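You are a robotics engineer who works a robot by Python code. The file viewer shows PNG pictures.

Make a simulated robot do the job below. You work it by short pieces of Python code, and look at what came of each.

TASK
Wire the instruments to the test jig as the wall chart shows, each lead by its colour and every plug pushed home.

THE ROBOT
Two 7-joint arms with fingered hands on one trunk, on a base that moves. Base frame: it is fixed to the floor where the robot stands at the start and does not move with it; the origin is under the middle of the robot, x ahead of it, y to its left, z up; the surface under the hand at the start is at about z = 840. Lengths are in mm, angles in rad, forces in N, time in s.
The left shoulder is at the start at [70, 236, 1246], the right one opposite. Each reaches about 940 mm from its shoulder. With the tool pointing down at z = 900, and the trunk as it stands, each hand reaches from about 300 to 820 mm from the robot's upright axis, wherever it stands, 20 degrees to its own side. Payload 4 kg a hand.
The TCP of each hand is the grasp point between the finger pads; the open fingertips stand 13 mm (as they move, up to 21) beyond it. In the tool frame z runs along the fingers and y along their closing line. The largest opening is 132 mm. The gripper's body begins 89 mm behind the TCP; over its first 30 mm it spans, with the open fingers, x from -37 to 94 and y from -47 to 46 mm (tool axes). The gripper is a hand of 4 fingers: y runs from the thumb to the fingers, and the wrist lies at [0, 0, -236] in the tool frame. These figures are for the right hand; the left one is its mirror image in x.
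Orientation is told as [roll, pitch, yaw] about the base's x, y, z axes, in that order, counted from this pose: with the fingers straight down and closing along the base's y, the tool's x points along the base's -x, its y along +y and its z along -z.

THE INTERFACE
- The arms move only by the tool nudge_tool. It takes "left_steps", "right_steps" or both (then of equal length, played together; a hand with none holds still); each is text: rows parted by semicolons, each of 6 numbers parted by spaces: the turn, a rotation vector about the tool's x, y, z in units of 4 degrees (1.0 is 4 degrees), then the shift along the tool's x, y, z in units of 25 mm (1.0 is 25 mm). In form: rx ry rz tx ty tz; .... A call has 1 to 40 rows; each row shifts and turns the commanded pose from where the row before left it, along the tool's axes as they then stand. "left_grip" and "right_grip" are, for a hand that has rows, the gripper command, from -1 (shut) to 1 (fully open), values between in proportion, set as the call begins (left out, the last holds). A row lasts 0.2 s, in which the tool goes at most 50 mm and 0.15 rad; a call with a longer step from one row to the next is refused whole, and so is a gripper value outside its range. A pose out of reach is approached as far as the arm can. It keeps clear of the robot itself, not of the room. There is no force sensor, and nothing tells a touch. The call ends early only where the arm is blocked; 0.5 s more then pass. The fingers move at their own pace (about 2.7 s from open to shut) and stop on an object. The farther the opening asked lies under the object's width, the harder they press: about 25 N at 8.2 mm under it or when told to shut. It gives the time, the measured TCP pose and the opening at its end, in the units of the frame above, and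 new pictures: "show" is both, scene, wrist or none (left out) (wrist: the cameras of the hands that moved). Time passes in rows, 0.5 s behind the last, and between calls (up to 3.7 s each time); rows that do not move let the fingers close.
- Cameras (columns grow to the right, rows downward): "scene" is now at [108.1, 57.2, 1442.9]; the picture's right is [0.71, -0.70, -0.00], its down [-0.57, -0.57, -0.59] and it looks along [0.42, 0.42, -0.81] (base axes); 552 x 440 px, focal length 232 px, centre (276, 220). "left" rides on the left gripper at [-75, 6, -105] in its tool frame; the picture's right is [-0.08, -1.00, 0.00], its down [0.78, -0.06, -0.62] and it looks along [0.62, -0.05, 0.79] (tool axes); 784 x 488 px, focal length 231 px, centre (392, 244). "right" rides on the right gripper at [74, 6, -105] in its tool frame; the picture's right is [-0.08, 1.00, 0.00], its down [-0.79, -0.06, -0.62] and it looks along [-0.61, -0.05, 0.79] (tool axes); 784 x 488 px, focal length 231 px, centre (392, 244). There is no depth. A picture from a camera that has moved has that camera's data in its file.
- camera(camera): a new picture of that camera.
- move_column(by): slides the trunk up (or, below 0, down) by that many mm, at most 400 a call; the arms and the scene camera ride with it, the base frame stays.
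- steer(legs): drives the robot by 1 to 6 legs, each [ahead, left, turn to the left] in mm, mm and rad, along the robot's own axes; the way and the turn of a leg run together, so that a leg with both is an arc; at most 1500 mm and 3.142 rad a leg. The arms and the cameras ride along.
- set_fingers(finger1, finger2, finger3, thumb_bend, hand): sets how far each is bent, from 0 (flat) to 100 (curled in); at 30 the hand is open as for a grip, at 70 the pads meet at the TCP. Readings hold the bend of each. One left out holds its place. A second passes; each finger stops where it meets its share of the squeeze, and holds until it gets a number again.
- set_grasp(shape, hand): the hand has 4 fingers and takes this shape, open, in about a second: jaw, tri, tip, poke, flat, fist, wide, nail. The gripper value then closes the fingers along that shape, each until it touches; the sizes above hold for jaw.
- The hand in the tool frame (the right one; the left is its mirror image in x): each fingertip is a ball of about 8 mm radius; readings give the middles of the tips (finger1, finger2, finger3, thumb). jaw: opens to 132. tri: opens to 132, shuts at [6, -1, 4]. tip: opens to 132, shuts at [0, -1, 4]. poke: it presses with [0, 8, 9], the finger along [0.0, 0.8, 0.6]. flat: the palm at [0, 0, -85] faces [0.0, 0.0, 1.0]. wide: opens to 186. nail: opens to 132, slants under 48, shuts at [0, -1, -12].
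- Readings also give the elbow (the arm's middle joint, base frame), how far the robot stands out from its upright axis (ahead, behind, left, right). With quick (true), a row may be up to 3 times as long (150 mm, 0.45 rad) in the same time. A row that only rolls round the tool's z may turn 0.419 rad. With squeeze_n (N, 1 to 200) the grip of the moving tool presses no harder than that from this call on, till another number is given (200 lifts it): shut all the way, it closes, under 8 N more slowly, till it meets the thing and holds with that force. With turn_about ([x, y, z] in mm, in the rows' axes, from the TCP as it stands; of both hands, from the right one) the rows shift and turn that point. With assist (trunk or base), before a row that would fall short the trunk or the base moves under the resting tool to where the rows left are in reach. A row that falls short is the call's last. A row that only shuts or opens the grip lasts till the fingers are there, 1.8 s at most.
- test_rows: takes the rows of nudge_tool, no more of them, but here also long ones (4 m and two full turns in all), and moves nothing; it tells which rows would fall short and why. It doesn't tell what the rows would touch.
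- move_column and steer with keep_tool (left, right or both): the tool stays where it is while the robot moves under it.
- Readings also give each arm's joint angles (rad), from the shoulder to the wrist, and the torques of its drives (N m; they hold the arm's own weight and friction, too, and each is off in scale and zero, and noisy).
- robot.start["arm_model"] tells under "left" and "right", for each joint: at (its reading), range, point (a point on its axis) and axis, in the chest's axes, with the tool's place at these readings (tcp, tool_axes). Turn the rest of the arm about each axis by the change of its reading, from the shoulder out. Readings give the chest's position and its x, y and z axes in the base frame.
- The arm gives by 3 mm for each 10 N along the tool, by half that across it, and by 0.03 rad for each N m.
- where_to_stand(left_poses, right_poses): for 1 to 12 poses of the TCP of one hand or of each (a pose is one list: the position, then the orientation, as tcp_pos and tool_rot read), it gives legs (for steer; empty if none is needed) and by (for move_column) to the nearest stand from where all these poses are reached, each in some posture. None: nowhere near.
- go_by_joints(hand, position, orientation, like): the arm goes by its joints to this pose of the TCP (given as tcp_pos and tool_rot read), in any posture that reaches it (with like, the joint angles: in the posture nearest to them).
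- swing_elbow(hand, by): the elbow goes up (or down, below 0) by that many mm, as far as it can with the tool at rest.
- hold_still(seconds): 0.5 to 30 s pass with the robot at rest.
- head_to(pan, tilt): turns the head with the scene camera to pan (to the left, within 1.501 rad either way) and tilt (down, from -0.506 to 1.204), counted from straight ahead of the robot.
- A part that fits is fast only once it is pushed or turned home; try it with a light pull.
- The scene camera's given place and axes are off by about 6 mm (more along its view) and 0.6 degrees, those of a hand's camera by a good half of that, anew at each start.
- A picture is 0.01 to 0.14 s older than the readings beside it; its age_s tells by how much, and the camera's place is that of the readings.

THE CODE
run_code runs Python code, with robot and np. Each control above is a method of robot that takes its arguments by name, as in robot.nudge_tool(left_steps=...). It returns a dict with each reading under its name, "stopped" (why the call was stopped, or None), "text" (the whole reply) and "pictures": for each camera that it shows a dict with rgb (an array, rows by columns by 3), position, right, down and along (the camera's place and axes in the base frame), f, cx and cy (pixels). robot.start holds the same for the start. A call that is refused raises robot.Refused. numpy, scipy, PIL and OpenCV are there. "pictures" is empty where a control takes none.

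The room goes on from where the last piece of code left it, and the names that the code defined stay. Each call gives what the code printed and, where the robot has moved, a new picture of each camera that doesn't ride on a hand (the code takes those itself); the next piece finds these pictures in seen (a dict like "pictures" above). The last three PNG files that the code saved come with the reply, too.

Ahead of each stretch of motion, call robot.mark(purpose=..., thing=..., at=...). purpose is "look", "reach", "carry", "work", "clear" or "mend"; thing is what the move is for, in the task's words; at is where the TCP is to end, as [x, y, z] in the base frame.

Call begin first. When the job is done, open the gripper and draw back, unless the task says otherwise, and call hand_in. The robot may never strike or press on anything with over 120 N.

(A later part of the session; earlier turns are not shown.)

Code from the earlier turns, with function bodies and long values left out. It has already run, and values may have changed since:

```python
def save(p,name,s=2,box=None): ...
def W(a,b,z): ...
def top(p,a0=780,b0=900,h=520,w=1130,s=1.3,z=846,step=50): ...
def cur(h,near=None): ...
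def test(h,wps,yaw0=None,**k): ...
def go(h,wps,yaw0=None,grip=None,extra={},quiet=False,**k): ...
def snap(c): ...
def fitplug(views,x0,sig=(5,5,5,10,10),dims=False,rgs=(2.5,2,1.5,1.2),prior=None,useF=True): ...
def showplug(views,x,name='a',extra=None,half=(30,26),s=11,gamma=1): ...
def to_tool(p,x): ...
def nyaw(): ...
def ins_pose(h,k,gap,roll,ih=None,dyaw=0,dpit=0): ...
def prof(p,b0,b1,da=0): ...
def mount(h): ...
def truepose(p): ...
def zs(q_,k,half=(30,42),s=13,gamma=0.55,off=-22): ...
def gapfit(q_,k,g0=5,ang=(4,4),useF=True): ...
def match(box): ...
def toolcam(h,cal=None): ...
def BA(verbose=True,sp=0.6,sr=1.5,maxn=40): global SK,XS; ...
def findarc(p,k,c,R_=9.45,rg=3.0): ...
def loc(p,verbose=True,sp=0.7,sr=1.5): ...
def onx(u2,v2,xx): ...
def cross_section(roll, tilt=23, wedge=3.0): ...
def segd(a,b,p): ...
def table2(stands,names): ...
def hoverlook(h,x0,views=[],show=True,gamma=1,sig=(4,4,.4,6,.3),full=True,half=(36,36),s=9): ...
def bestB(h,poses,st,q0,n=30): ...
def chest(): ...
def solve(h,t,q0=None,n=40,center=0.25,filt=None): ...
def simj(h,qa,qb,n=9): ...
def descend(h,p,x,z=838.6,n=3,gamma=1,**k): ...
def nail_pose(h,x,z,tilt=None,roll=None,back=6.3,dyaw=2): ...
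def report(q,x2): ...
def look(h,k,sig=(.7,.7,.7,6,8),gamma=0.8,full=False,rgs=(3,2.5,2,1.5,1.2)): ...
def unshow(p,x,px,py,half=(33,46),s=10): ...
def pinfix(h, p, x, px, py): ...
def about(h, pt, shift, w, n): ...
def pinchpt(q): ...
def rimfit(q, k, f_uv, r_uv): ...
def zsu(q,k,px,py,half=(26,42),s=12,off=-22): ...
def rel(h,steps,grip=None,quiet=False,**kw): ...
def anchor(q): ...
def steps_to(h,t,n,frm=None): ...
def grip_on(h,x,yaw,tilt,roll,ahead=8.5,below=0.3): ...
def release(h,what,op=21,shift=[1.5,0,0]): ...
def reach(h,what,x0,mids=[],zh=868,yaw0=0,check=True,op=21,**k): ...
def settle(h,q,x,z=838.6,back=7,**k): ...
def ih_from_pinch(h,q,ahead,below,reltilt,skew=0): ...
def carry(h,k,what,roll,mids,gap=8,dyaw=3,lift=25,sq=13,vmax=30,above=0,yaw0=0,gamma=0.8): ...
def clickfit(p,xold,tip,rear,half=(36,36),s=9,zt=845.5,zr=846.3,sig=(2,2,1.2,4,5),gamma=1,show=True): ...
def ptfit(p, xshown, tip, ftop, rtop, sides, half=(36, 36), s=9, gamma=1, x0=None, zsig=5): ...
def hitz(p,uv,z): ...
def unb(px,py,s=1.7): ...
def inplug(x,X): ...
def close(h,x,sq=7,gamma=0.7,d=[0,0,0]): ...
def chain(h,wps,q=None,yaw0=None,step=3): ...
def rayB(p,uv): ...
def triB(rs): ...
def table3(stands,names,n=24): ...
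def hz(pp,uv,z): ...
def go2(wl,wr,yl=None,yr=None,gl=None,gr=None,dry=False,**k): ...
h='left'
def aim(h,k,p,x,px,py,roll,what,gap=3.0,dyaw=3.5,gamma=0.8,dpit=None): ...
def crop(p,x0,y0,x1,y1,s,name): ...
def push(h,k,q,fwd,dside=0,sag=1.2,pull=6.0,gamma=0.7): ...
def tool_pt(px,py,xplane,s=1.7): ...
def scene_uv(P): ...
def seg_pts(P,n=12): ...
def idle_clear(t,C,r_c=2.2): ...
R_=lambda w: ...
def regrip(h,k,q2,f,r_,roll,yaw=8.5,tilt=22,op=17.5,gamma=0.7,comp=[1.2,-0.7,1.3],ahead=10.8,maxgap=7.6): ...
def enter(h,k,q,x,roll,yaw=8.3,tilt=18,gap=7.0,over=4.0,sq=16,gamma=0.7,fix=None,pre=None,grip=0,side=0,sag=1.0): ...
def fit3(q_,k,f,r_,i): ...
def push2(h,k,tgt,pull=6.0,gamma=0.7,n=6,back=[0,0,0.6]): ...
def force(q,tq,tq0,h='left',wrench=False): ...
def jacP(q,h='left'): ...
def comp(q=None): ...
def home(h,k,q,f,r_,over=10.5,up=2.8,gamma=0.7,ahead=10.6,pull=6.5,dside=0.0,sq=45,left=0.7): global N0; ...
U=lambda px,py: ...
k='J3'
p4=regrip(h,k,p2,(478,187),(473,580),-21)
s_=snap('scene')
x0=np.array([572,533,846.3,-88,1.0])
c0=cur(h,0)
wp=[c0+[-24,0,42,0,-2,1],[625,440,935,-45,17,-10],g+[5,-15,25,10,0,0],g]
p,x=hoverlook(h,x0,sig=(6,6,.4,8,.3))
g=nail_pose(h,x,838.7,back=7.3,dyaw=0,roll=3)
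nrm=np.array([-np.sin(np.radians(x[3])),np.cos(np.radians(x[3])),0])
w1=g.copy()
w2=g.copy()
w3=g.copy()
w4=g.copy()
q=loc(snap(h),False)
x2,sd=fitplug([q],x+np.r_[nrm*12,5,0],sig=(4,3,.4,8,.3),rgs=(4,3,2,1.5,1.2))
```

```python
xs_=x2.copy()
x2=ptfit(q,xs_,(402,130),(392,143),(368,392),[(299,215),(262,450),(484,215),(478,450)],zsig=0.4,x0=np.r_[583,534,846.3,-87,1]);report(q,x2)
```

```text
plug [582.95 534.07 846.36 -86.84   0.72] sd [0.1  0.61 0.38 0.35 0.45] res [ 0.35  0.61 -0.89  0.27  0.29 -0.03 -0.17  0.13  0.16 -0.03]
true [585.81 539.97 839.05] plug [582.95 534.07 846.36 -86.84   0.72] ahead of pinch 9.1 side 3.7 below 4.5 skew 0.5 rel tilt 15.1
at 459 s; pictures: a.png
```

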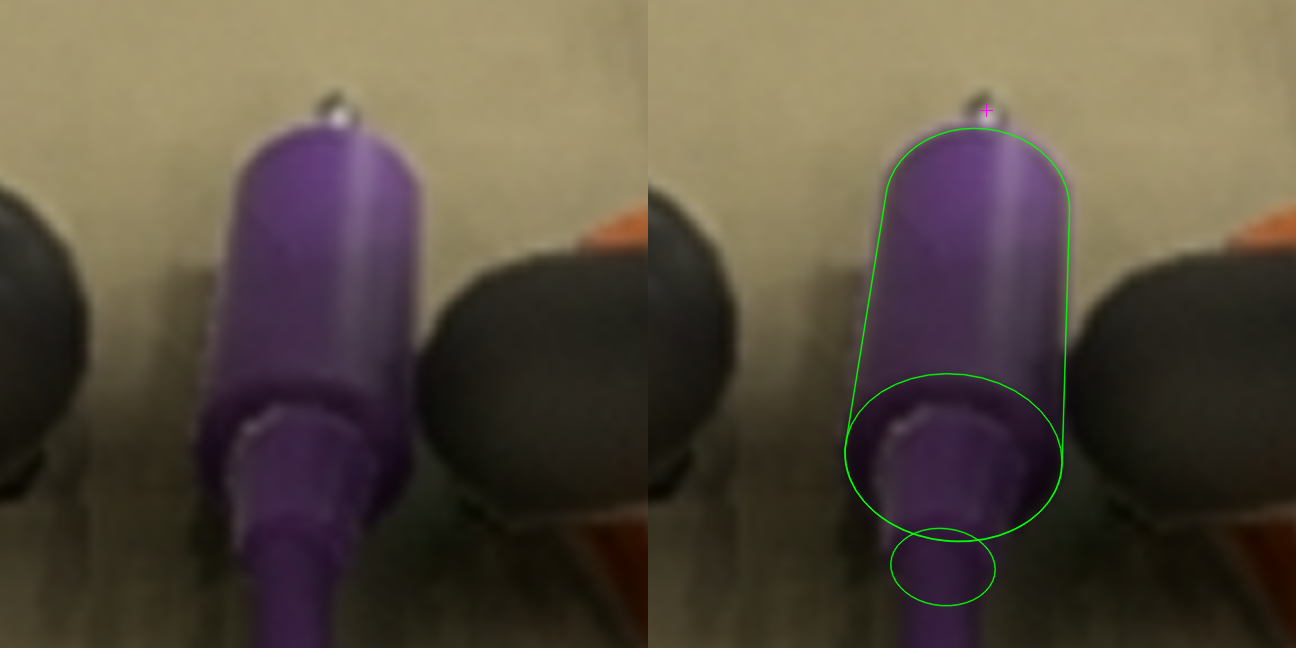

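```python
q_,x=close(h,x2,d=[-1.8,-1.8,-0.2,0,0,-5]) if False else (None,None)
rel(h,[[-1.8,-1.8,-0.2,0,0,-5.5]],grip=0,squeeze_n=7,quiet=True)
q_,x=close(h,x2)
```

```text
left t 460.4 pose [583.8 539.1 837.5 -91.9  15.6  -3.2] open 8.9 q [ 1.71  0.93 -2.18  1.28 -1.06  0.49 -1.19] elbow [ 333.  630. 1263.] stopped None
   tips [[-22.9, 99.0, -9.0], [0.4, 11.3, -10.1], [22.8, 96.0, -7.8], [0.2, -14.6, -12.8]] tq [16.56, -1.76, 5.73, -1.7, 0.34, 0.16, -0.12]
true [584.16 537.56 838.68] plug [585.51 533.28 846.33 -88.09   0.26] ahead of pinch 7.0 side 0.3 below 3.5 skew -3.8 rel tilt 15.1
at 460 s; pictures: scene, a.png
```

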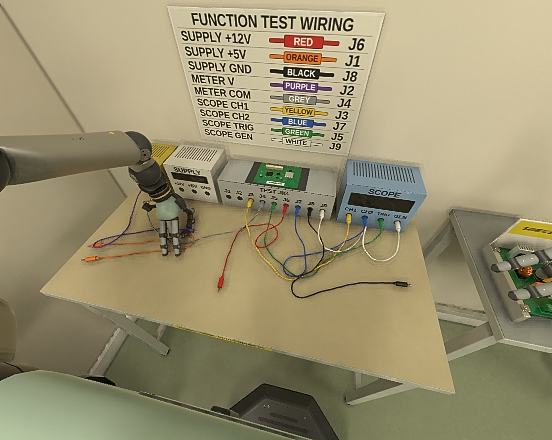

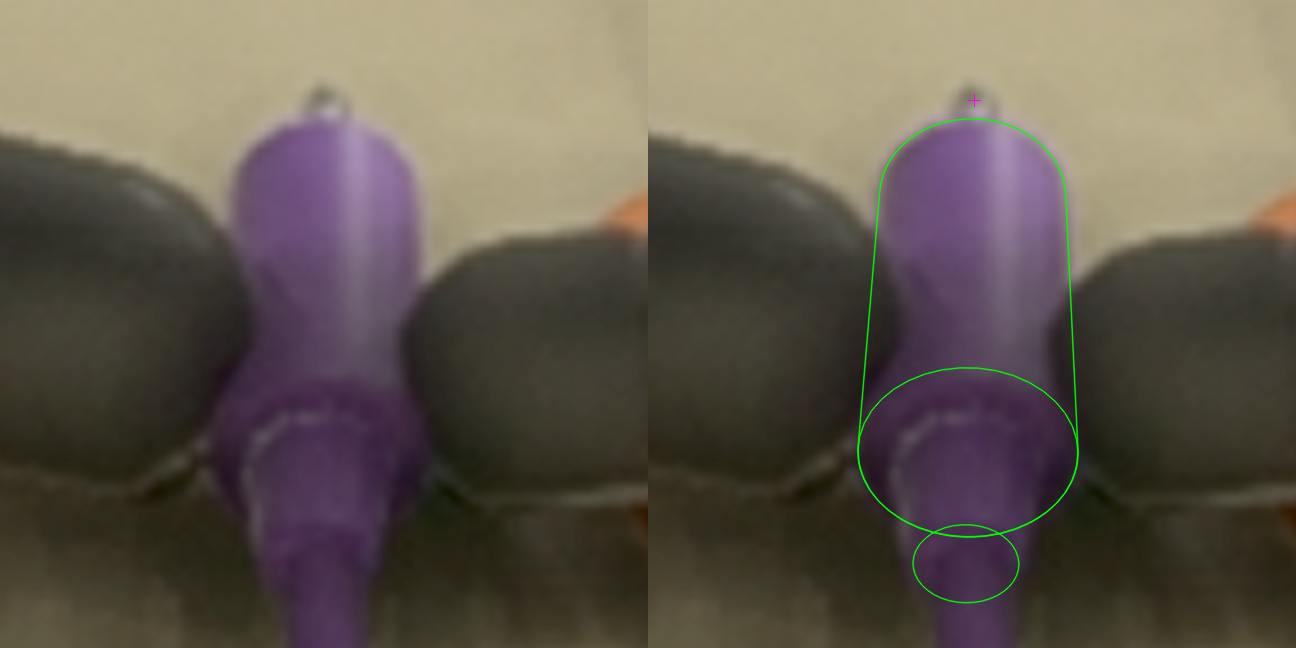

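```python
k='J2';t=ins_pose(h,k,9,-21,dyaw=-3,dpit=-2);print(t)
c0=cur(h,-90)
wp=[c0+[0,0,8,0,0,0],c0+[0,0,30,0,0,0],[583,485,920,-65,16,-6],[605,418,930,-25,16,-15],t+[-32,0,22,0,0,0],t]
r=test(h,wp,yaw0=-90,vmax=26,wmax=0.146)
if r['text'].startswith('every row'):
    robot.mark(purpose='carry',thing='purple plug to J2',at=W(*t[:3]).tolist())
    go(h,wp,yaw0=-90,grip=0,extra=dict(squeeze_n=13),vmax=26,wmax=0.146)
    p,x,e=look(h,k,full=True)
    save(top(snap('scene')),'c',1)
```

```text
[686.54 399.66 878.99  -7.15  14.49 -21.  ]
15 rows
every row is in reach
left fingertips at the last pose, as now bent (base frame): [[515.0, 505.0, 918.0], [519.0, 593.0, 894.0], [558.0, 521.0, 926.0], [513.0, 616.0, 887.0]]
left t 463.9 pose [685.6 399.5 879.5  -7.6  15.  -20.8] open 6.5 q [ 1.55  0.85 -1.82  1.37 -0.92  0.25  0.5 ] elbow [ 356.  609. 1235.] stopped None
   tips [[-22.8, 87.6, 0.4], [-0.4, 10.7, -10.5], [22.7, 78.4, 2.8], [0.2, -14.6, -12.8]] tq [18.46, 0.44, 7.32, -0.14, 0.72, 0.21, 0.03]
loc [ 1.19  0.02  0.56 -0.72 -0.07  0.73] {'P5': [0.0, 0.0], 'GND': [-0.0, -0.1], 'J1': [0.0, 0.1], 'J2*': [-0.0, 0.0], 'J3*': [-0.2, -0.0], 'J5*': [-0.0, 0.2], 'J7*': [0.1, -0.0], 'J8*': [0.0, -0.0]}
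moved in hand [-0.51  0.16  0.37 -0.25  5.03] sd [0.48 0.18 0.37 0.47 0.79]
true [686.7  399.55 879.84] plug [690.96 402.84 886.99  -4.3    3.5 ] ahead of pinch 6.6 side 0.4 below 3.7 skew -1.8 rel tilt 10.6
tip - socket [-9.45 -0.05  3.79]
at 464 s; pictures: scene, a.png, b.png, c.png
```

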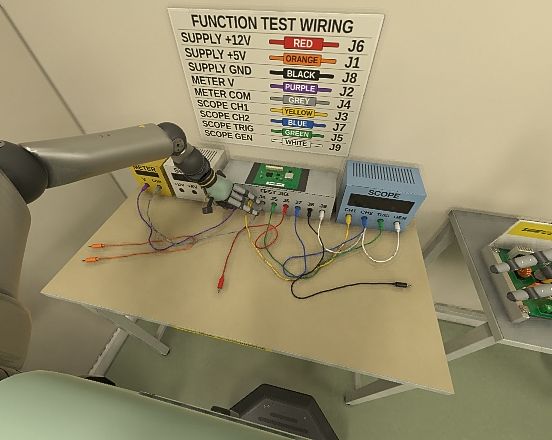

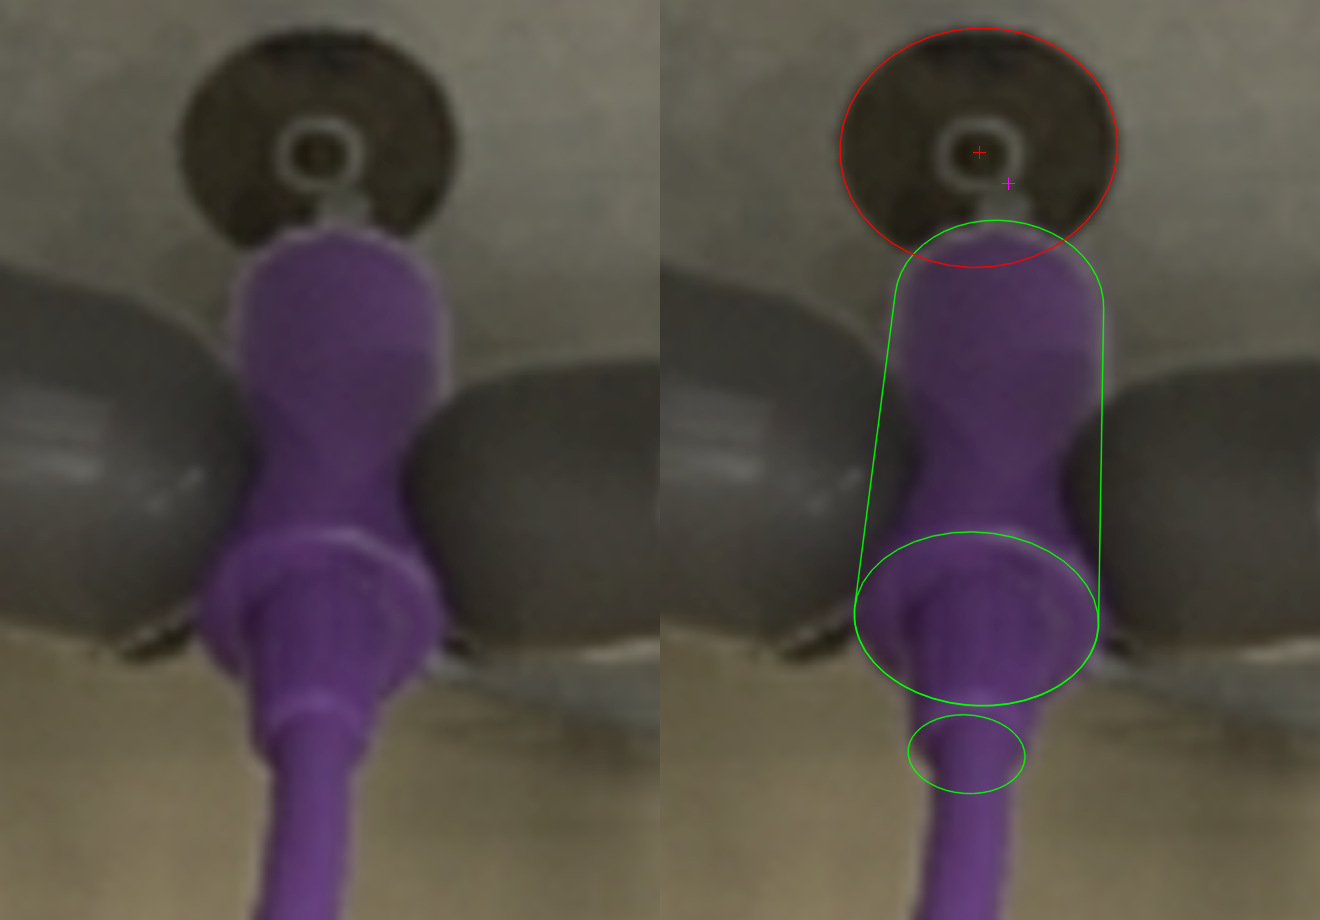

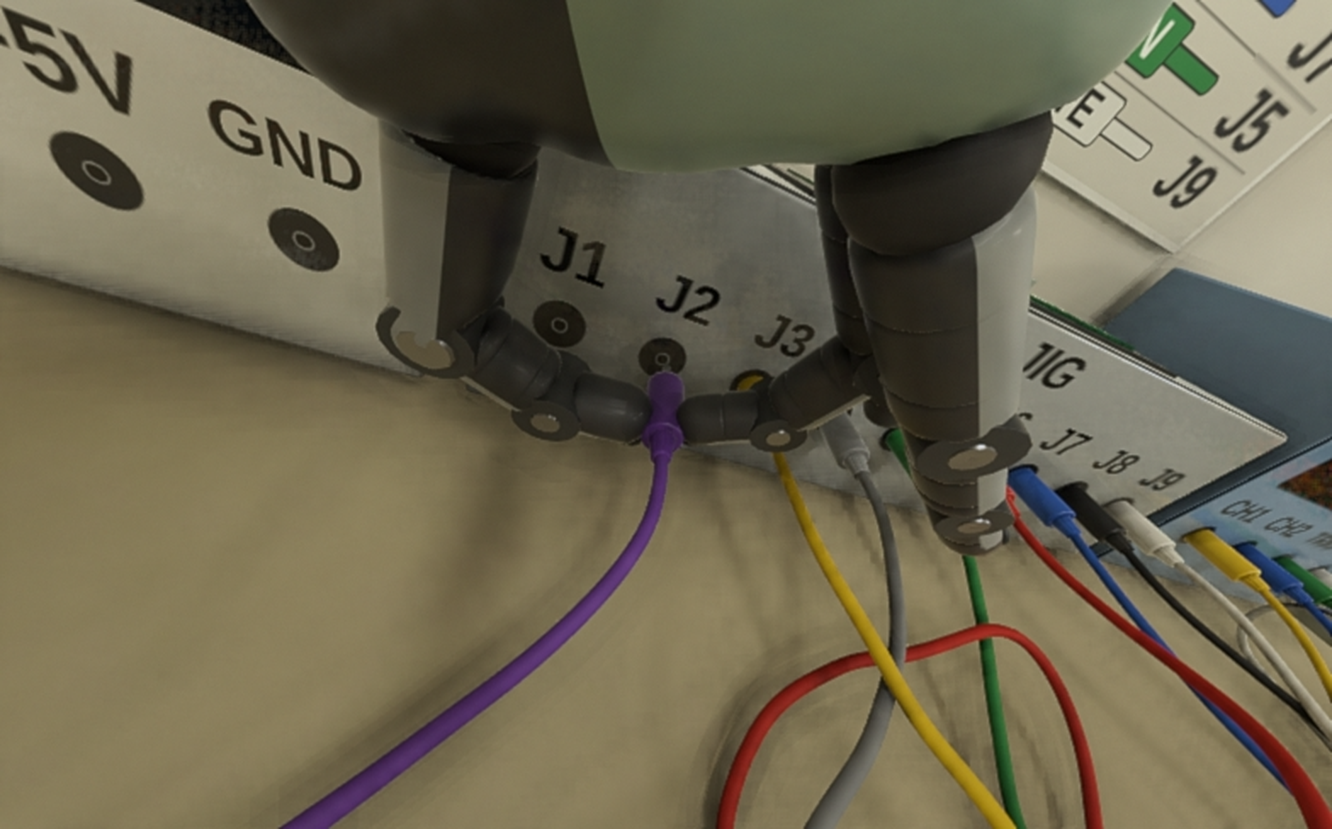

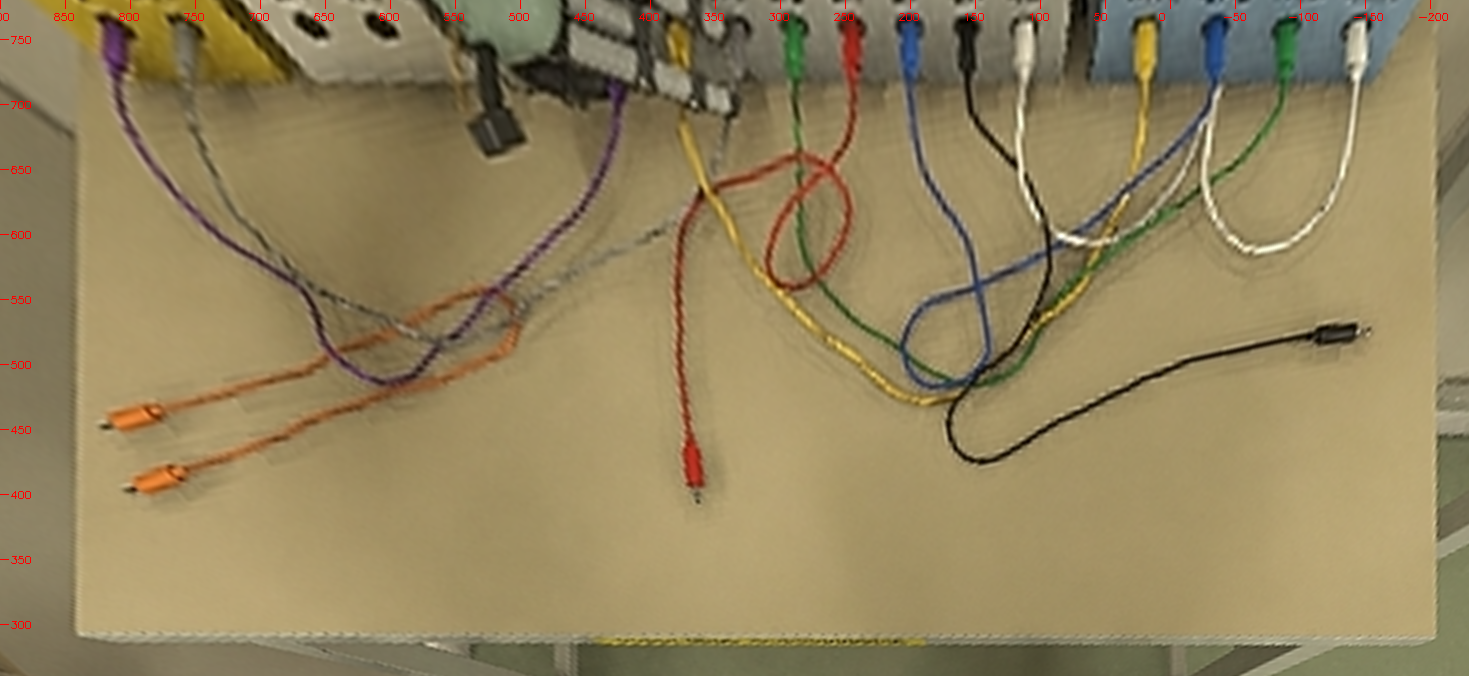

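```python
p,x=aim(h,k,p,x,345,201,-21,'purple plug into J2',dpit=1.5,dyaw=3,gap=3.5)
```

```text
plug [690.97 402.71 886.54  -4.84   1.53] tip [717.12 400.5  887.24]
delta [ 5.93 -0.07 -2.41] [692.63 399.48 877.43  -6.54  14.95 -21.  ]
left t 464.8 pose [692.1 397.2 878.   -6.5  15.  -21.2] open 6.5 q [ 1.54  0.84 -1.81  1.34 -0.91  0.26  0.51] elbow [ 353.  605. 1236.] stopped None
   tips [[-22.8, 87.6, 0.4], [-0.4, 10.7, -10.5], [22.7, 78.4, 2.8], [0.2, -14.6, -12.8]] tq [18.74, 0.44, 7.23, -0.41, 0.68, 0.41, -0.04]
tip - socket [-3.57 -1.    0.55] [696.78 401.67 884.61  -3.82   1.63]
at 465 s; pictures: scene, a.png
```

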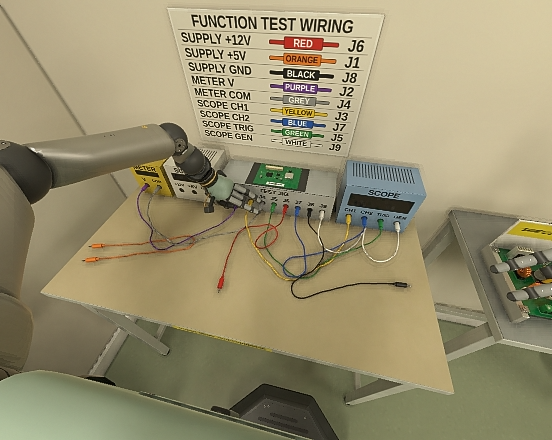

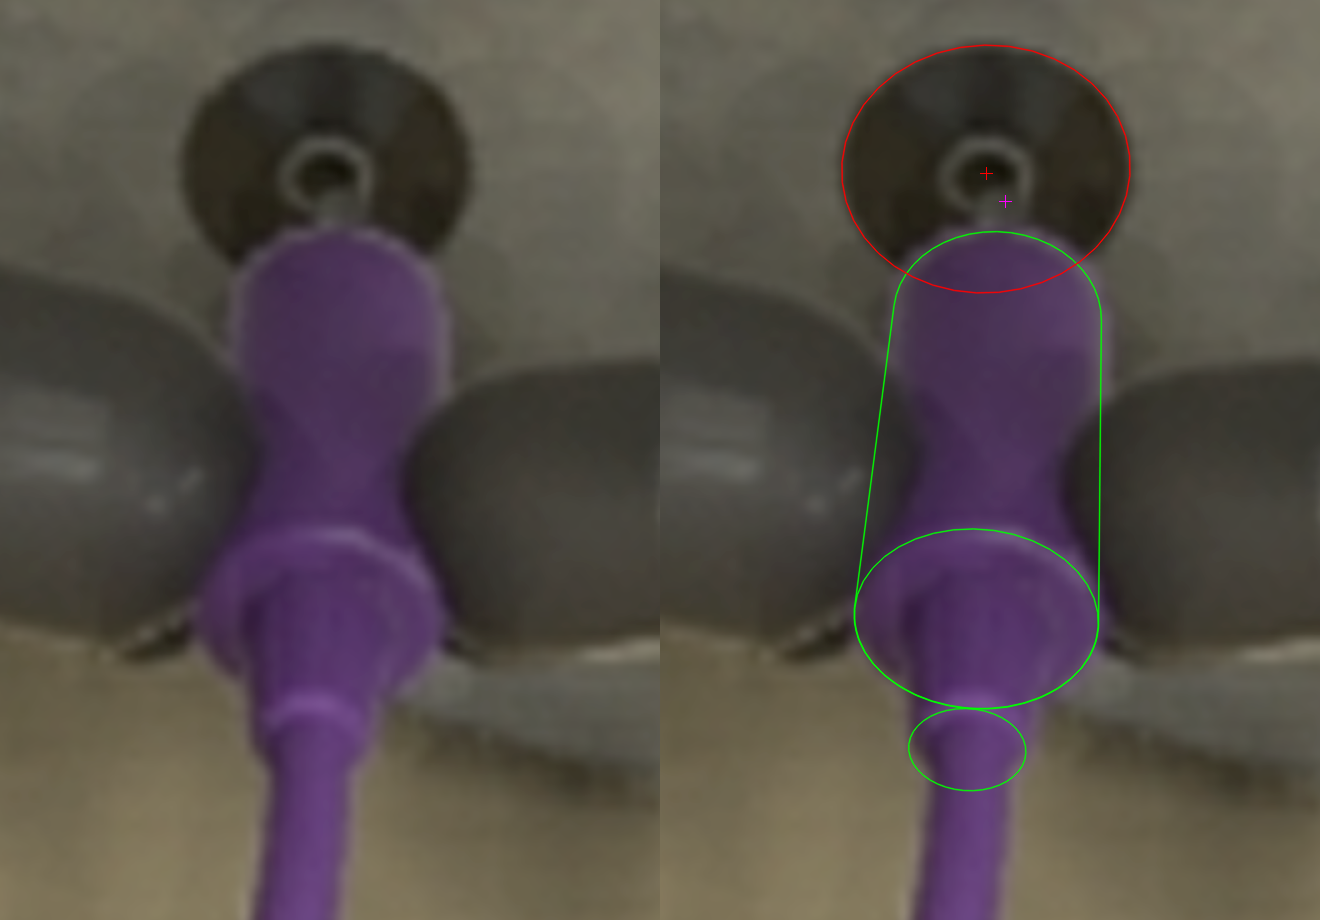

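```python
p2=enter(h,k,p,x,-21,yaw=7.2,tilt=16.5,gap=7.3,fix=(0.9,0.0),sag=2.5,sq=17,side=-0.4)
```

```text
left t 466.1 pose [702.7 399.8 877.8  -7.   16.1 -20.7] open 5.6 q [ 1.54  0.81 -1.81  1.3  -0.91  0.26  0.5 ] elbow [ 364.  599. 1232.] stopped None
   tips [[-22.8, 87.6, 0.4], [0.2, 10.8, -10.8], [22.7, 78.4, 2.8], [0.5, -13.1, -13.7]] tq [22.45, -0.63, 9.62, -1.4, 2.53, -0.56, -0.11]
[703.71 399.18 878.12] cmd [705.9  397.19 880.87] [16.0, 73.0, 26.0, 89.0]
at 466 s; pictures: scene, a.png
```

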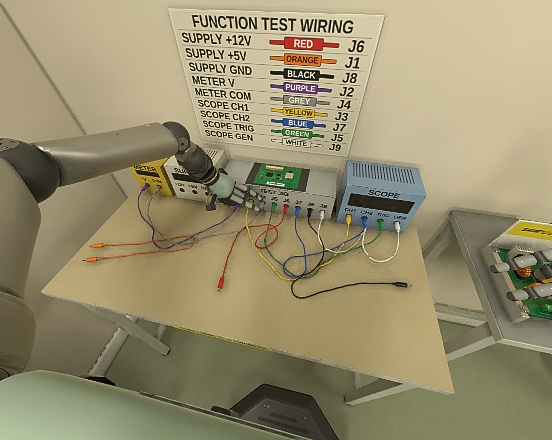

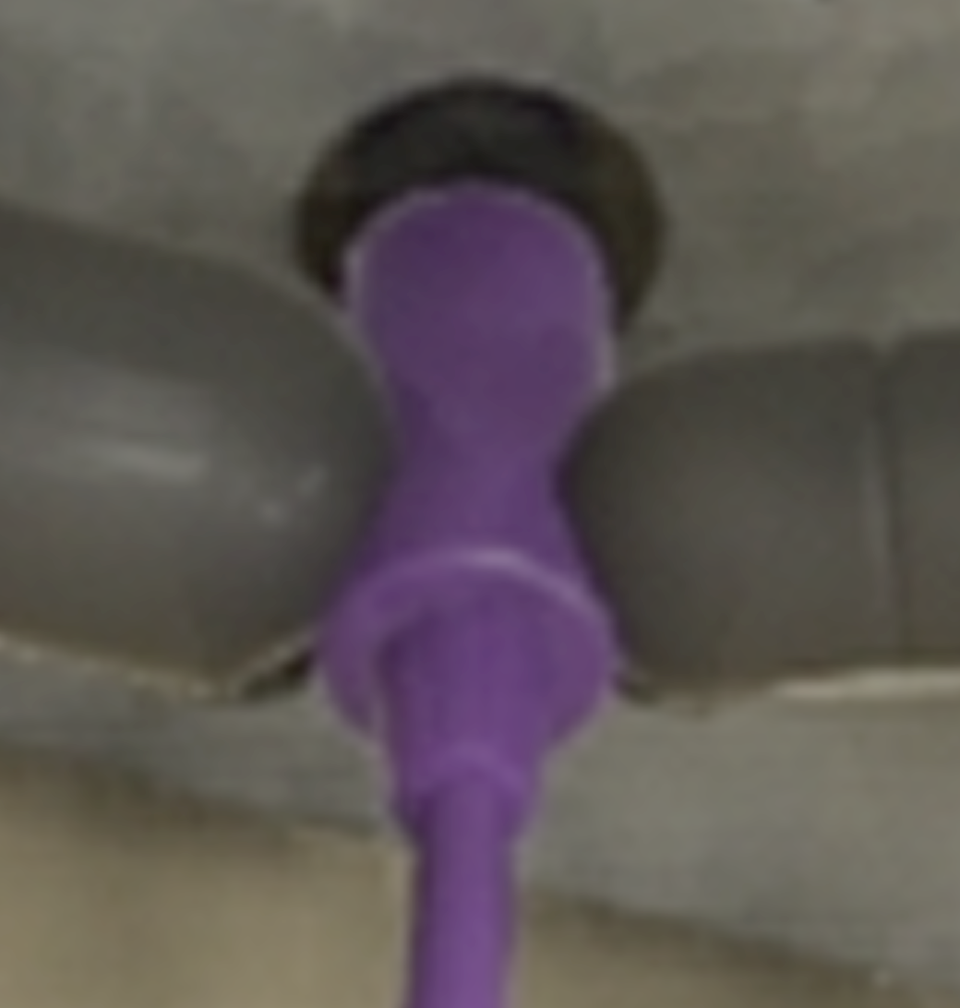

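```python
p4=regrip(h,k,p2,(478,183),(468,558),-21)
```

```text
gap 4.1 yaw -2.2 pitch 2.5 res [ 0.01  0.   -0.   -0.  ]
true [703.71 399.18 878.12] plug [709.19 401.6  884.05  -2.24   2.5 ] ahead of pinch 7.8 side 0.1 below 5.8 skew -3.4 rel tilt 11.9
left t 467.9 pose [702.5 395.5 873.3  -7.9  21.6 -20.8] open 17.6 q [ 1.5   0.89 -1.78  1.42 -0.8   0.15  0.51] elbow [ 345.  617. 1228.] stopped None
   tips [[-22.9, 97.5, -7.5], [-0.2, 17.0, -11.0], [23.6, 101.6, -11.9], [-0.5, -18.5, -11.9]] tq [17.9, 0.35, 7.47, -0.21, 0.82, 0.34, -0.05]
true [702.6  396.7  874.13] miss [-0.47 -0.65  0.14]
at 468 s; pictures: scene, a.png
```

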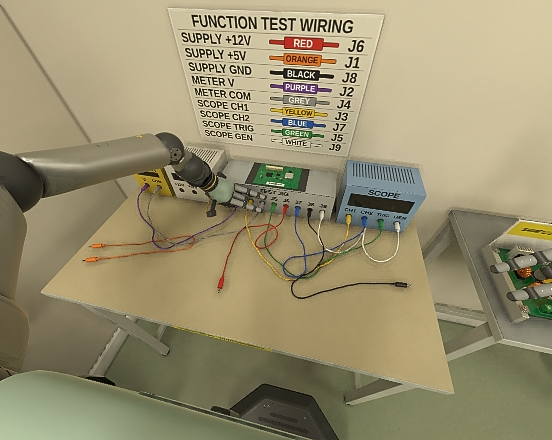

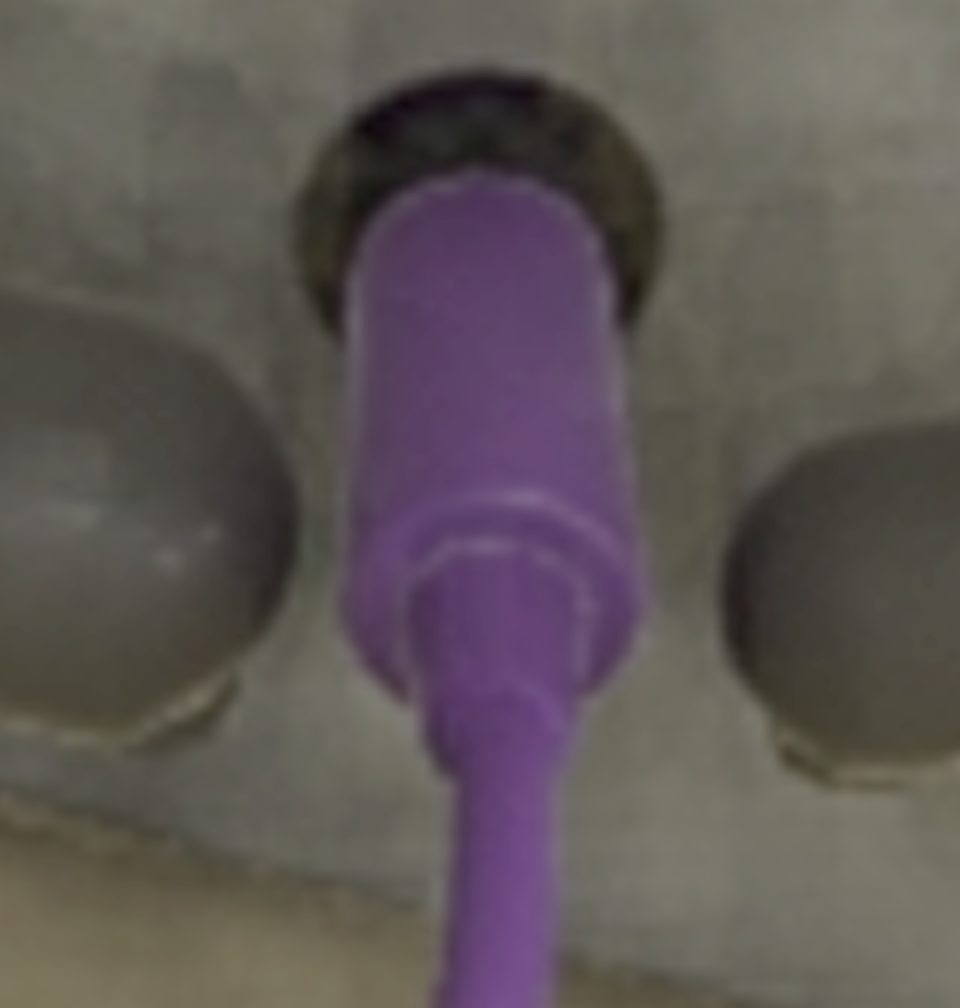

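```python
print(np.round(comp()[:,0]*17,1))
p6,p8=home(h,k,p4,(482,171),(494,497),ahead=10.8,dside=-0.8,over=11,pull=5.5)
```

```text
[ 9.2 -0.4  4.4]
gap 4.2 yaw -0.6 pitch 3.2 res [ 0.03 -0.   -0.    0.  ]
true [702.6  396.7  874.13] plug [709.06 401.09 883.82  -0.56   3.24] ahead of pinch 10.4 side -0.4 below 0.6 skew -5.7 rel tilt 15.9
fix [-0.58 -0.23  0.25]
held at [703.06 396.38 873.81] wanted [702.02 396.46 874.38] [18.0, 74.0, 0.0, 90.0]
pushed to [709.63 396.26 873.17] cmd [720.08 395.62 876.61] advance 6.6 of 6.0 [18.0, 74.0, 0.0, 91.0] force [18.5  1.1  1.9]
pulled [707.71 396.02 874.01] force [-6.1 -0.6  3.1]
at 473 s; pictures: scene, a.png
```

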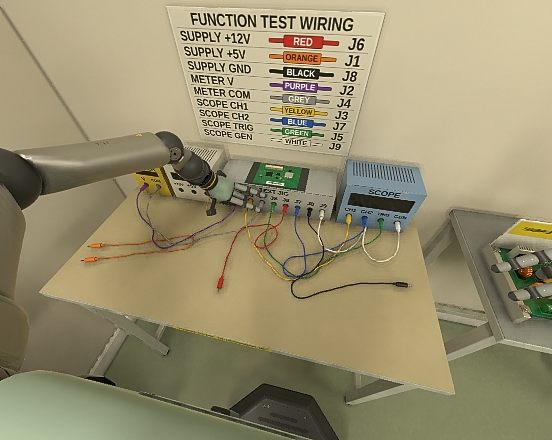

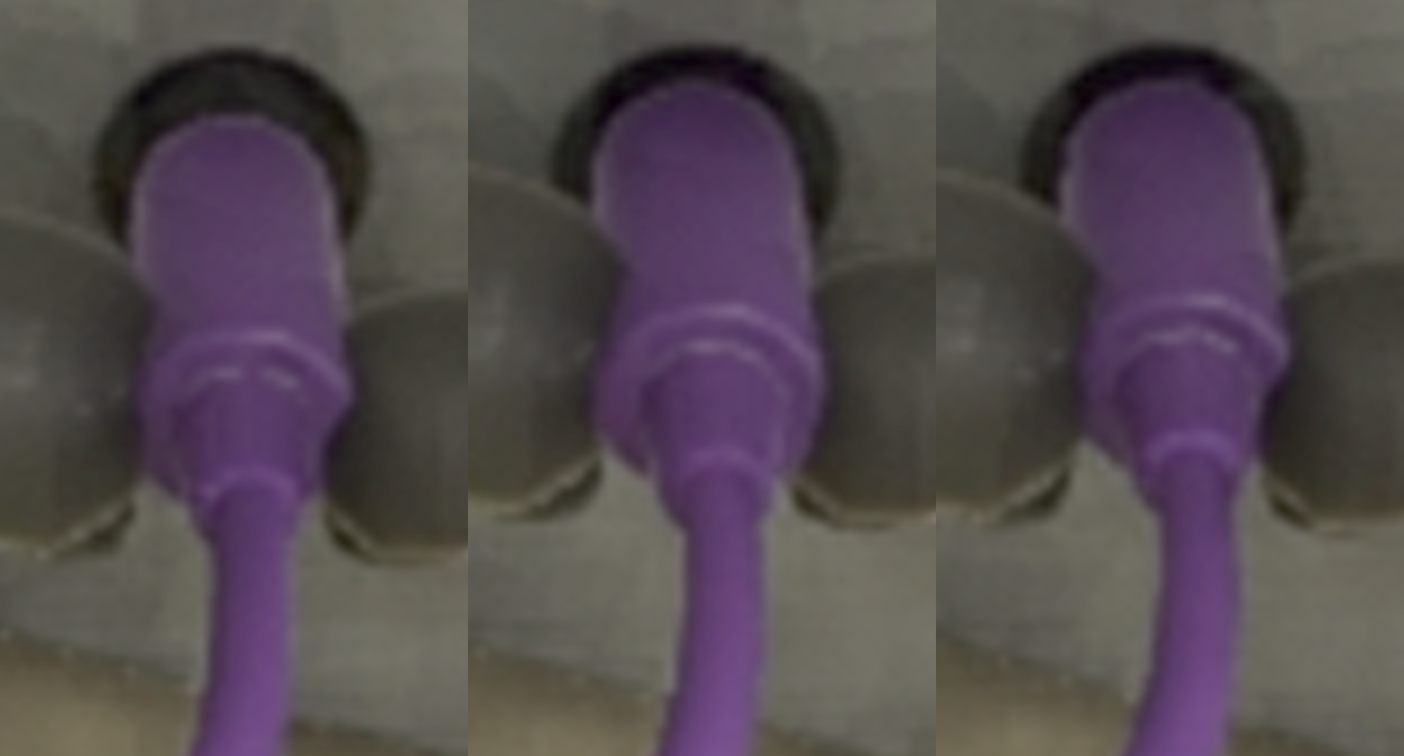

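```python
s_=snap('scene');save(top(s_,a0=600,b0=850,h=260,w=420,s=3.2),'c',1)
x0=np.array([416,777,846.3,107,1.0])
g=nail_pose(h,x0,876,dyaw=5);print(g)
c0=cur(h,0)
wp=[c0+[-24,0,42,0,-2,1],[610,500,950,20,17,-10],[490,690,935,80,16,-3],g]
g2=g.copy();g2[2]=838.6
car=[g2+[0,0,28,0,0,0],[440,715,950,80,18,-3],[480,575,1050,35,28,-3],[535,455,1020,5,25,-8],[610,440,955,-6,19,-16],[688,440,879,-8,15,-21]]
chain(h,wp,yaw0=0,step=3);print();r=test(h,wp+[g2],yaw0=0,wmax=0.146)
chain(h,wp+[g2]+car,yaw0=0,step=3)
```

```text
[418.43 774.34 876.   102.    16.    -3.  ]
[695. 395. 895.  -8.  21. -21.] [ 1.56  0.91 -1.8   1.45 -0.84  0.18  0.53] 0.63 [ 342.  619. 1238.]
[636. 463. 938.  10.  18. -14.] [ 1.72  1.1  -1.83  1.75 -1.05 -0.04  0.86] 0.42 [ 289.  660. 1267.]
[586. 538. 947.  32.  17.  -9.] [ 1.87  1.21 -1.95  1.87 -1.2  -0.15  1.22] 0.26 [ 251.  680. 1280.]
[541. 609. 941.  54.  16.  -6.] [ 1.96  1.3  -2.05  1.89 -1.32 -0.22  1.53] 0.14 [ 221.  692. 1280.]
[495. 681. 934.  77.  16.  -3.] [ 2.02  1.37 -2.12  1.81 -1.43 -0.23  1.78] 0.03 [ 198.  700. 1274.]
[429. 762. 885.  99.  16.  -3.] [ 1.8   1.51 -2.    1.68 -1.41 -0.29  1.9 ] 0.06 [ 154.  711. 1246.]
[418. 774. 876. 102.  16.  -3.] [ 1.71  1.53 -1.92  1.65 -1.39 -0.29  1.92] 0.07 [ 149.  712. 1243.]

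17 rows
every row is in reach
left fingertips at the last pose, as now bent (base frame): [[228.0, 895.0, 835.0], [152.0, 872.0, 850.0], [221.0, 938.0, 862.0], [132.0, 860.0, 850.0]]
[695. 395. 895.  -8.  21. -21.] [ 1.56  0.91 -1.8   1.45 -0.84  0.18  0.53] 0.63 [ 342.  619. 1238.]
[635. 464. 938.  10.  18. -14.] [ 1.72  1.1  -1.83  1.75 -1.05 -0.04  0.87] 0.42 [ 288.  660. 1267.]
[585. 540. 947.  33.  17.  -9.] [ 1.87  1.21 -1.95  1.87 -1.2  -0.16  1.23] 0.26 [ 250.  680. 1280.]
[540. 611. 941.  55.  16.  -6.] [ 1.96  1.3  -2.05  1.89 -1.33 -0.22  1.54] 0.14 [ 221.  692. 1280.]
[493. 684. 933.  78.  16.  -3.] [ 2.02  1.37 -2.13  1.8  -1.44 -0.23  1.78] 0.03 [ 197.  701. 1274.]
[425. 767. 881. 100.  16.  -3.] [ 1.78  1.52 -1.99  1.67 -1.4  -0.29  1.91] 0.06 [ 152.  711. 1245.]
[429. 745. 908.  91.  17.  -3.] [ 2.5   1.52 -2.54  1.78 -1.44 -0.29  1.85] -1.0 [ 147.  712. 1261.]
[450. 679. 976.  68.  21.  -3.] [ 2.46  1.33 -2.54  1.97 -1.44 -0.22  1.75] -1.0 [ 187.  699. 1308.]
[ 470.  609. 1026.   46.   26.   -3.] [ 2.92  1.35 -2.54  2.27 -1.44 -0.21  1.59] -1.0 [ 150.  700. 1335.]
[ 501.  529. 1038.   23.   27.   -5.] [ 2.39  1.4  -2.17  2.33 -1.44 -0.19  1.32] 0.03 [ 175.  703. 1297.]
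[ 554.  451. 1003.    2.   23.  -10.] [ 2.04  1.28 -1.97  2.15 -1.15 -0.09  0.93] 0.31 [ 222.  690. 1293.]
[645. 440. 921.  -7.  17. -18.] [ 1.71  1.04 -1.91  1.6  -0.94  0.2   0.55] 0.53 [ 305.  649. 1265.]
[688. 440. 879.  -8.  15. -21.] [ 1.59  0.87 -1.9   1.29 -0.9   0.35  0.43] 0.57 [ 349.  612. 1243.]
at 473 s; pictures: scene, c.png
```

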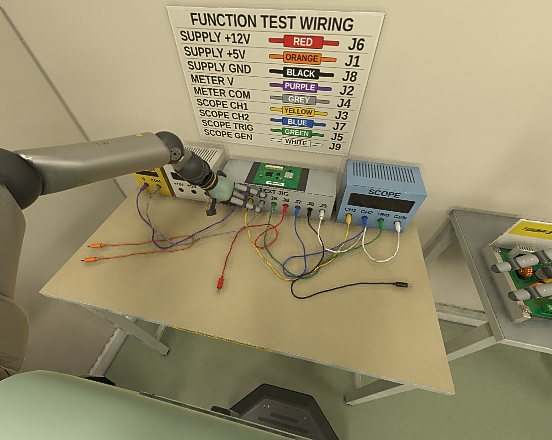

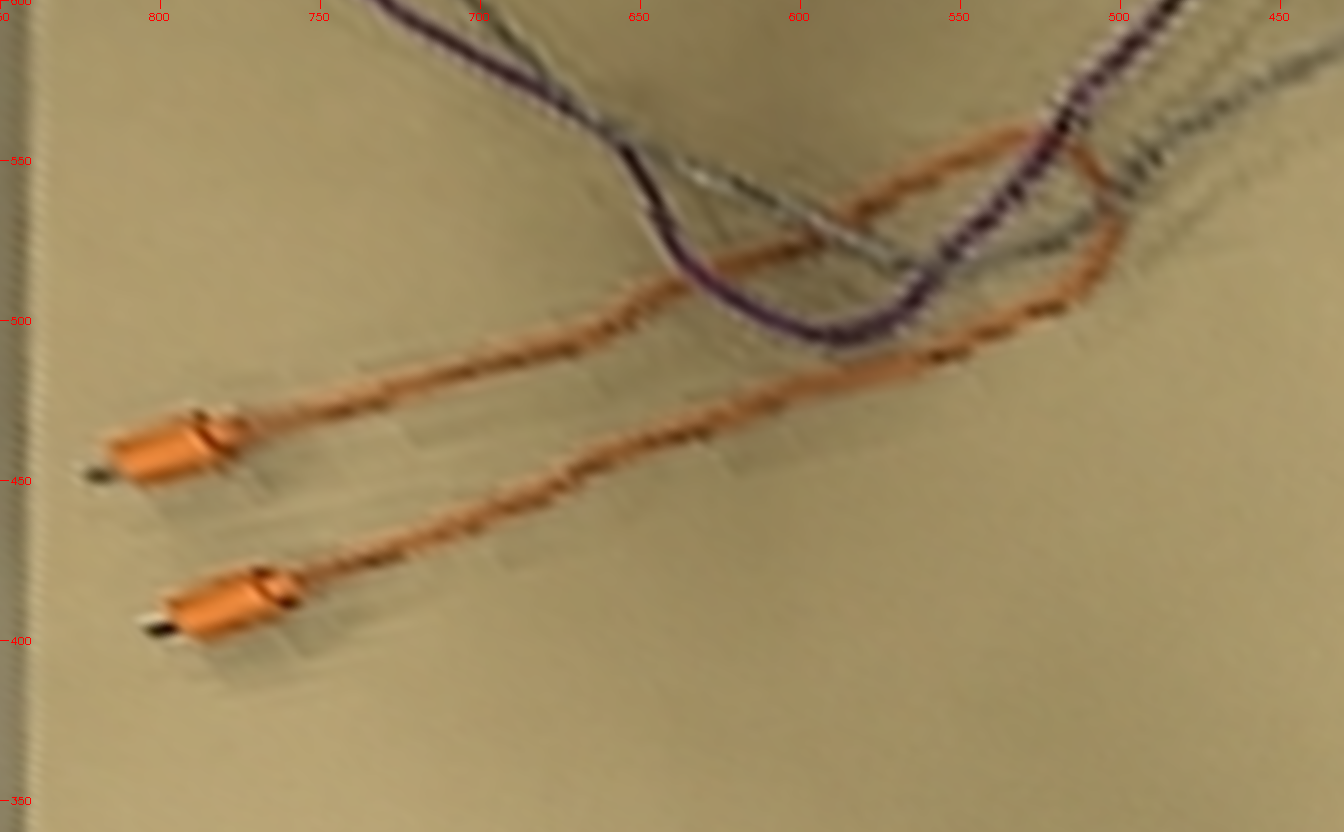

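```python
x0=np.array([417,778,846.3,106,1.0])
g=nail_pose(h,x0,872,dyaw=5,tilt=17);g2=g.copy();g2[2]=838.6
wp=[c0+[-24,0,42,0,-2,1],[610,500,938,20,20,-15],[490,690,912,80,22,-9],g]
chain(h,wp,yaw0=0,step=3);r=test(h,wp+[g2],yaw0=0,wmax=0.146)
if r['text'].startswith('every row'):
    release(h,'purple plug',op=18,shift=[3.5,0,0])
    robot.mark(purpose='reach',thing='orange plug',at=W(g[0],g[1],838.5).tolist())
    go(h,wp,yaw0=0,grip=19,wmax=0.146)
    p,x=hoverlook(h,x0,sig=(6,6,.4,8,.3))
```

```text
[695. 395. 895.  -8.  21. -21.] [ 1.56  0.91 -1.8   1.45 -0.84  0.18  0.53] 0.63 [ 342.  619. 1237.]
[636. 464. 930.  10.  20. -17.] [ 1.65  1.15 -1.78  1.77 -0.98 -0.05  0.84] 0.49 [ 274.  669. 1254.]
[586. 538. 933.  32.  20. -14.] [ 1.69  1.31 -1.79  1.93 -1.1  -0.25  1.18] 0.37 [ 222.  693. 1254.]
[542. 608. 923.  54.  21. -12.] [ 1.7   1.4  -1.82  1.98 -1.22 -0.39  1.51] 0.24 [ 193.  703. 1251.]
[497. 678. 913.  76.  22.  -9.] [ 1.73  1.45 -1.87  1.92 -1.36 -0.44  1.82] 0.11 [ 178.  707. 1250.]
[430. 763. 878.  98.  18.  -4.] [ 1.64  1.52 -1.86  1.7  -1.39 -0.34  1.91] 0.08 [ 153.  711. 1242.]
[419. 775. 872. 101.  17.  -3.] [ 1.6   1.53 -1.83  1.65 -1.39 -0.31  1.91] 0.08 [ 150.  711. 1241.]
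17 rows
every row is in reach
left fingertips at the last pose, as now bent (base frame): [[228.0, 895.0, 835.0], [152.0, 873.0, 850.0], [223.0, 938.0, 863.0], [133.0, 861.0, 851.0]]
left t 477.4 pose [420.  779.3 871.3 100.4  16.9  -3.4] open 18.7 q [ 1.51  1.53 -1.74  1.65 -1.38 -0.32  1.89] elbow [ 145.  716. 1243.] stopped None
   tips [[-23.0, 101.3, -10.0], [-0.1, 16.5, -10.3], [23.5, 102.0, -11.1], [-0.2, -18.9, -12.6]] tq [8.49, 0.62, 6.96, 0.22, -0.04, -0.47, 0.01]
loc [0. 0. 0. 0. 0. 0.] {}
plug [420.12 777.29 846.24  92.65   0.98] [0.1  0.36 0.37 0.54 0.3 ] vs guess [  3.12  -0.71  -0.06 -13.35  -0.02]
at 477 s; pictures: scene, a.png, b.png
```

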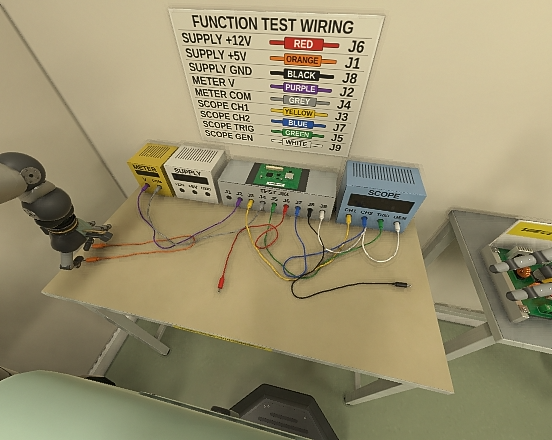

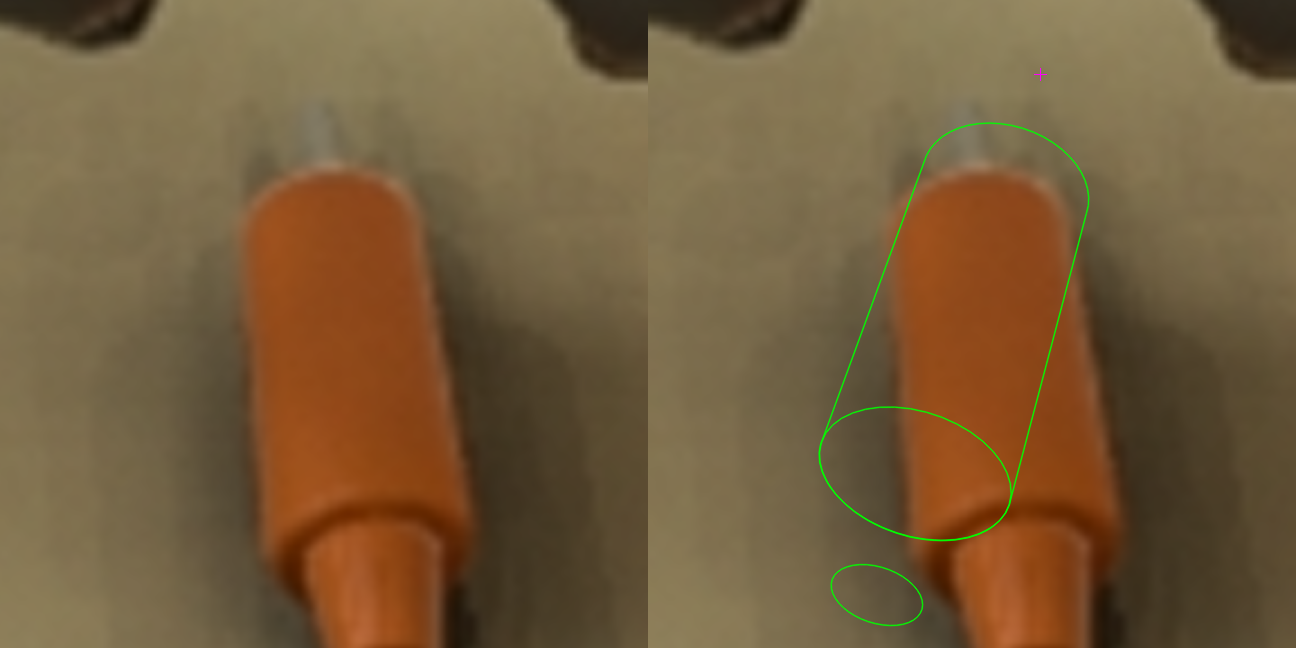

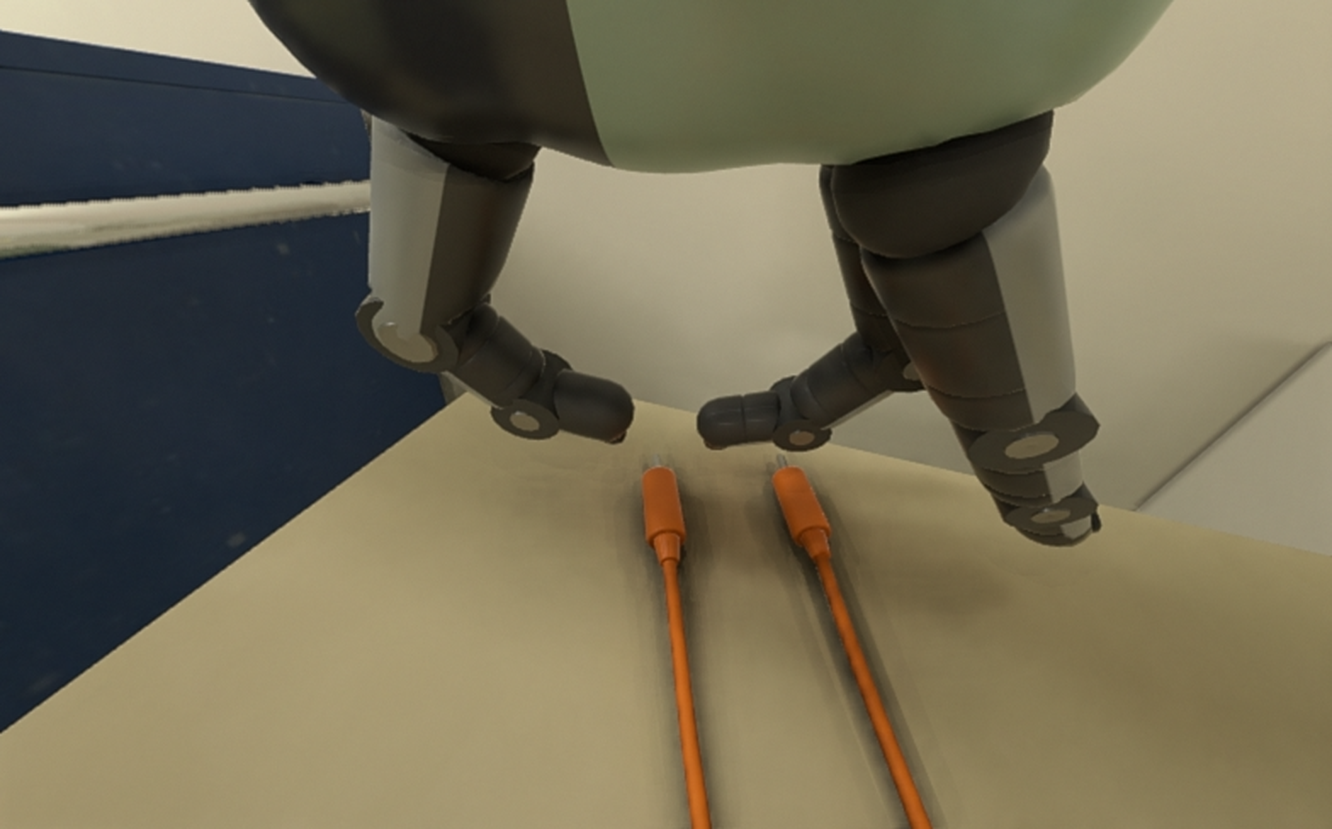

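```python
xs_=x.copy();x00=np.r_[422,772,846.3,108,1]
pts=((319,116),(332,166),(370,488),[(245,250),(263,530),(418,230),(472,520)])
xa=ptfit(p,xs_,*pts,zsig=5,x0=x00)
x=ptfit(p,xs_,*pts,zsig=0.4,x0=x00)
print(truepose(p)[0])
```

```text
plug [424.21 770.62 848.66 110.35  -0.65] sd [0.29 1.41 1.5  0.4  0.82] res [ 0.48  0.81 -1.51  0.54 -0.52  0.02 -1.22  0.29  0.47 -0.16]
plug [423.81 772.69 846.45 110.51   0.33] sd [0.13 0.4  0.39 0.39 0.54] res [ 0.51  1.07 -1.97  0.71  0.05  0.71 -0.65  0.97  0.38 -0.07]
[420.87 780.45 871.23]
at 477 s; pictures: a.png
```

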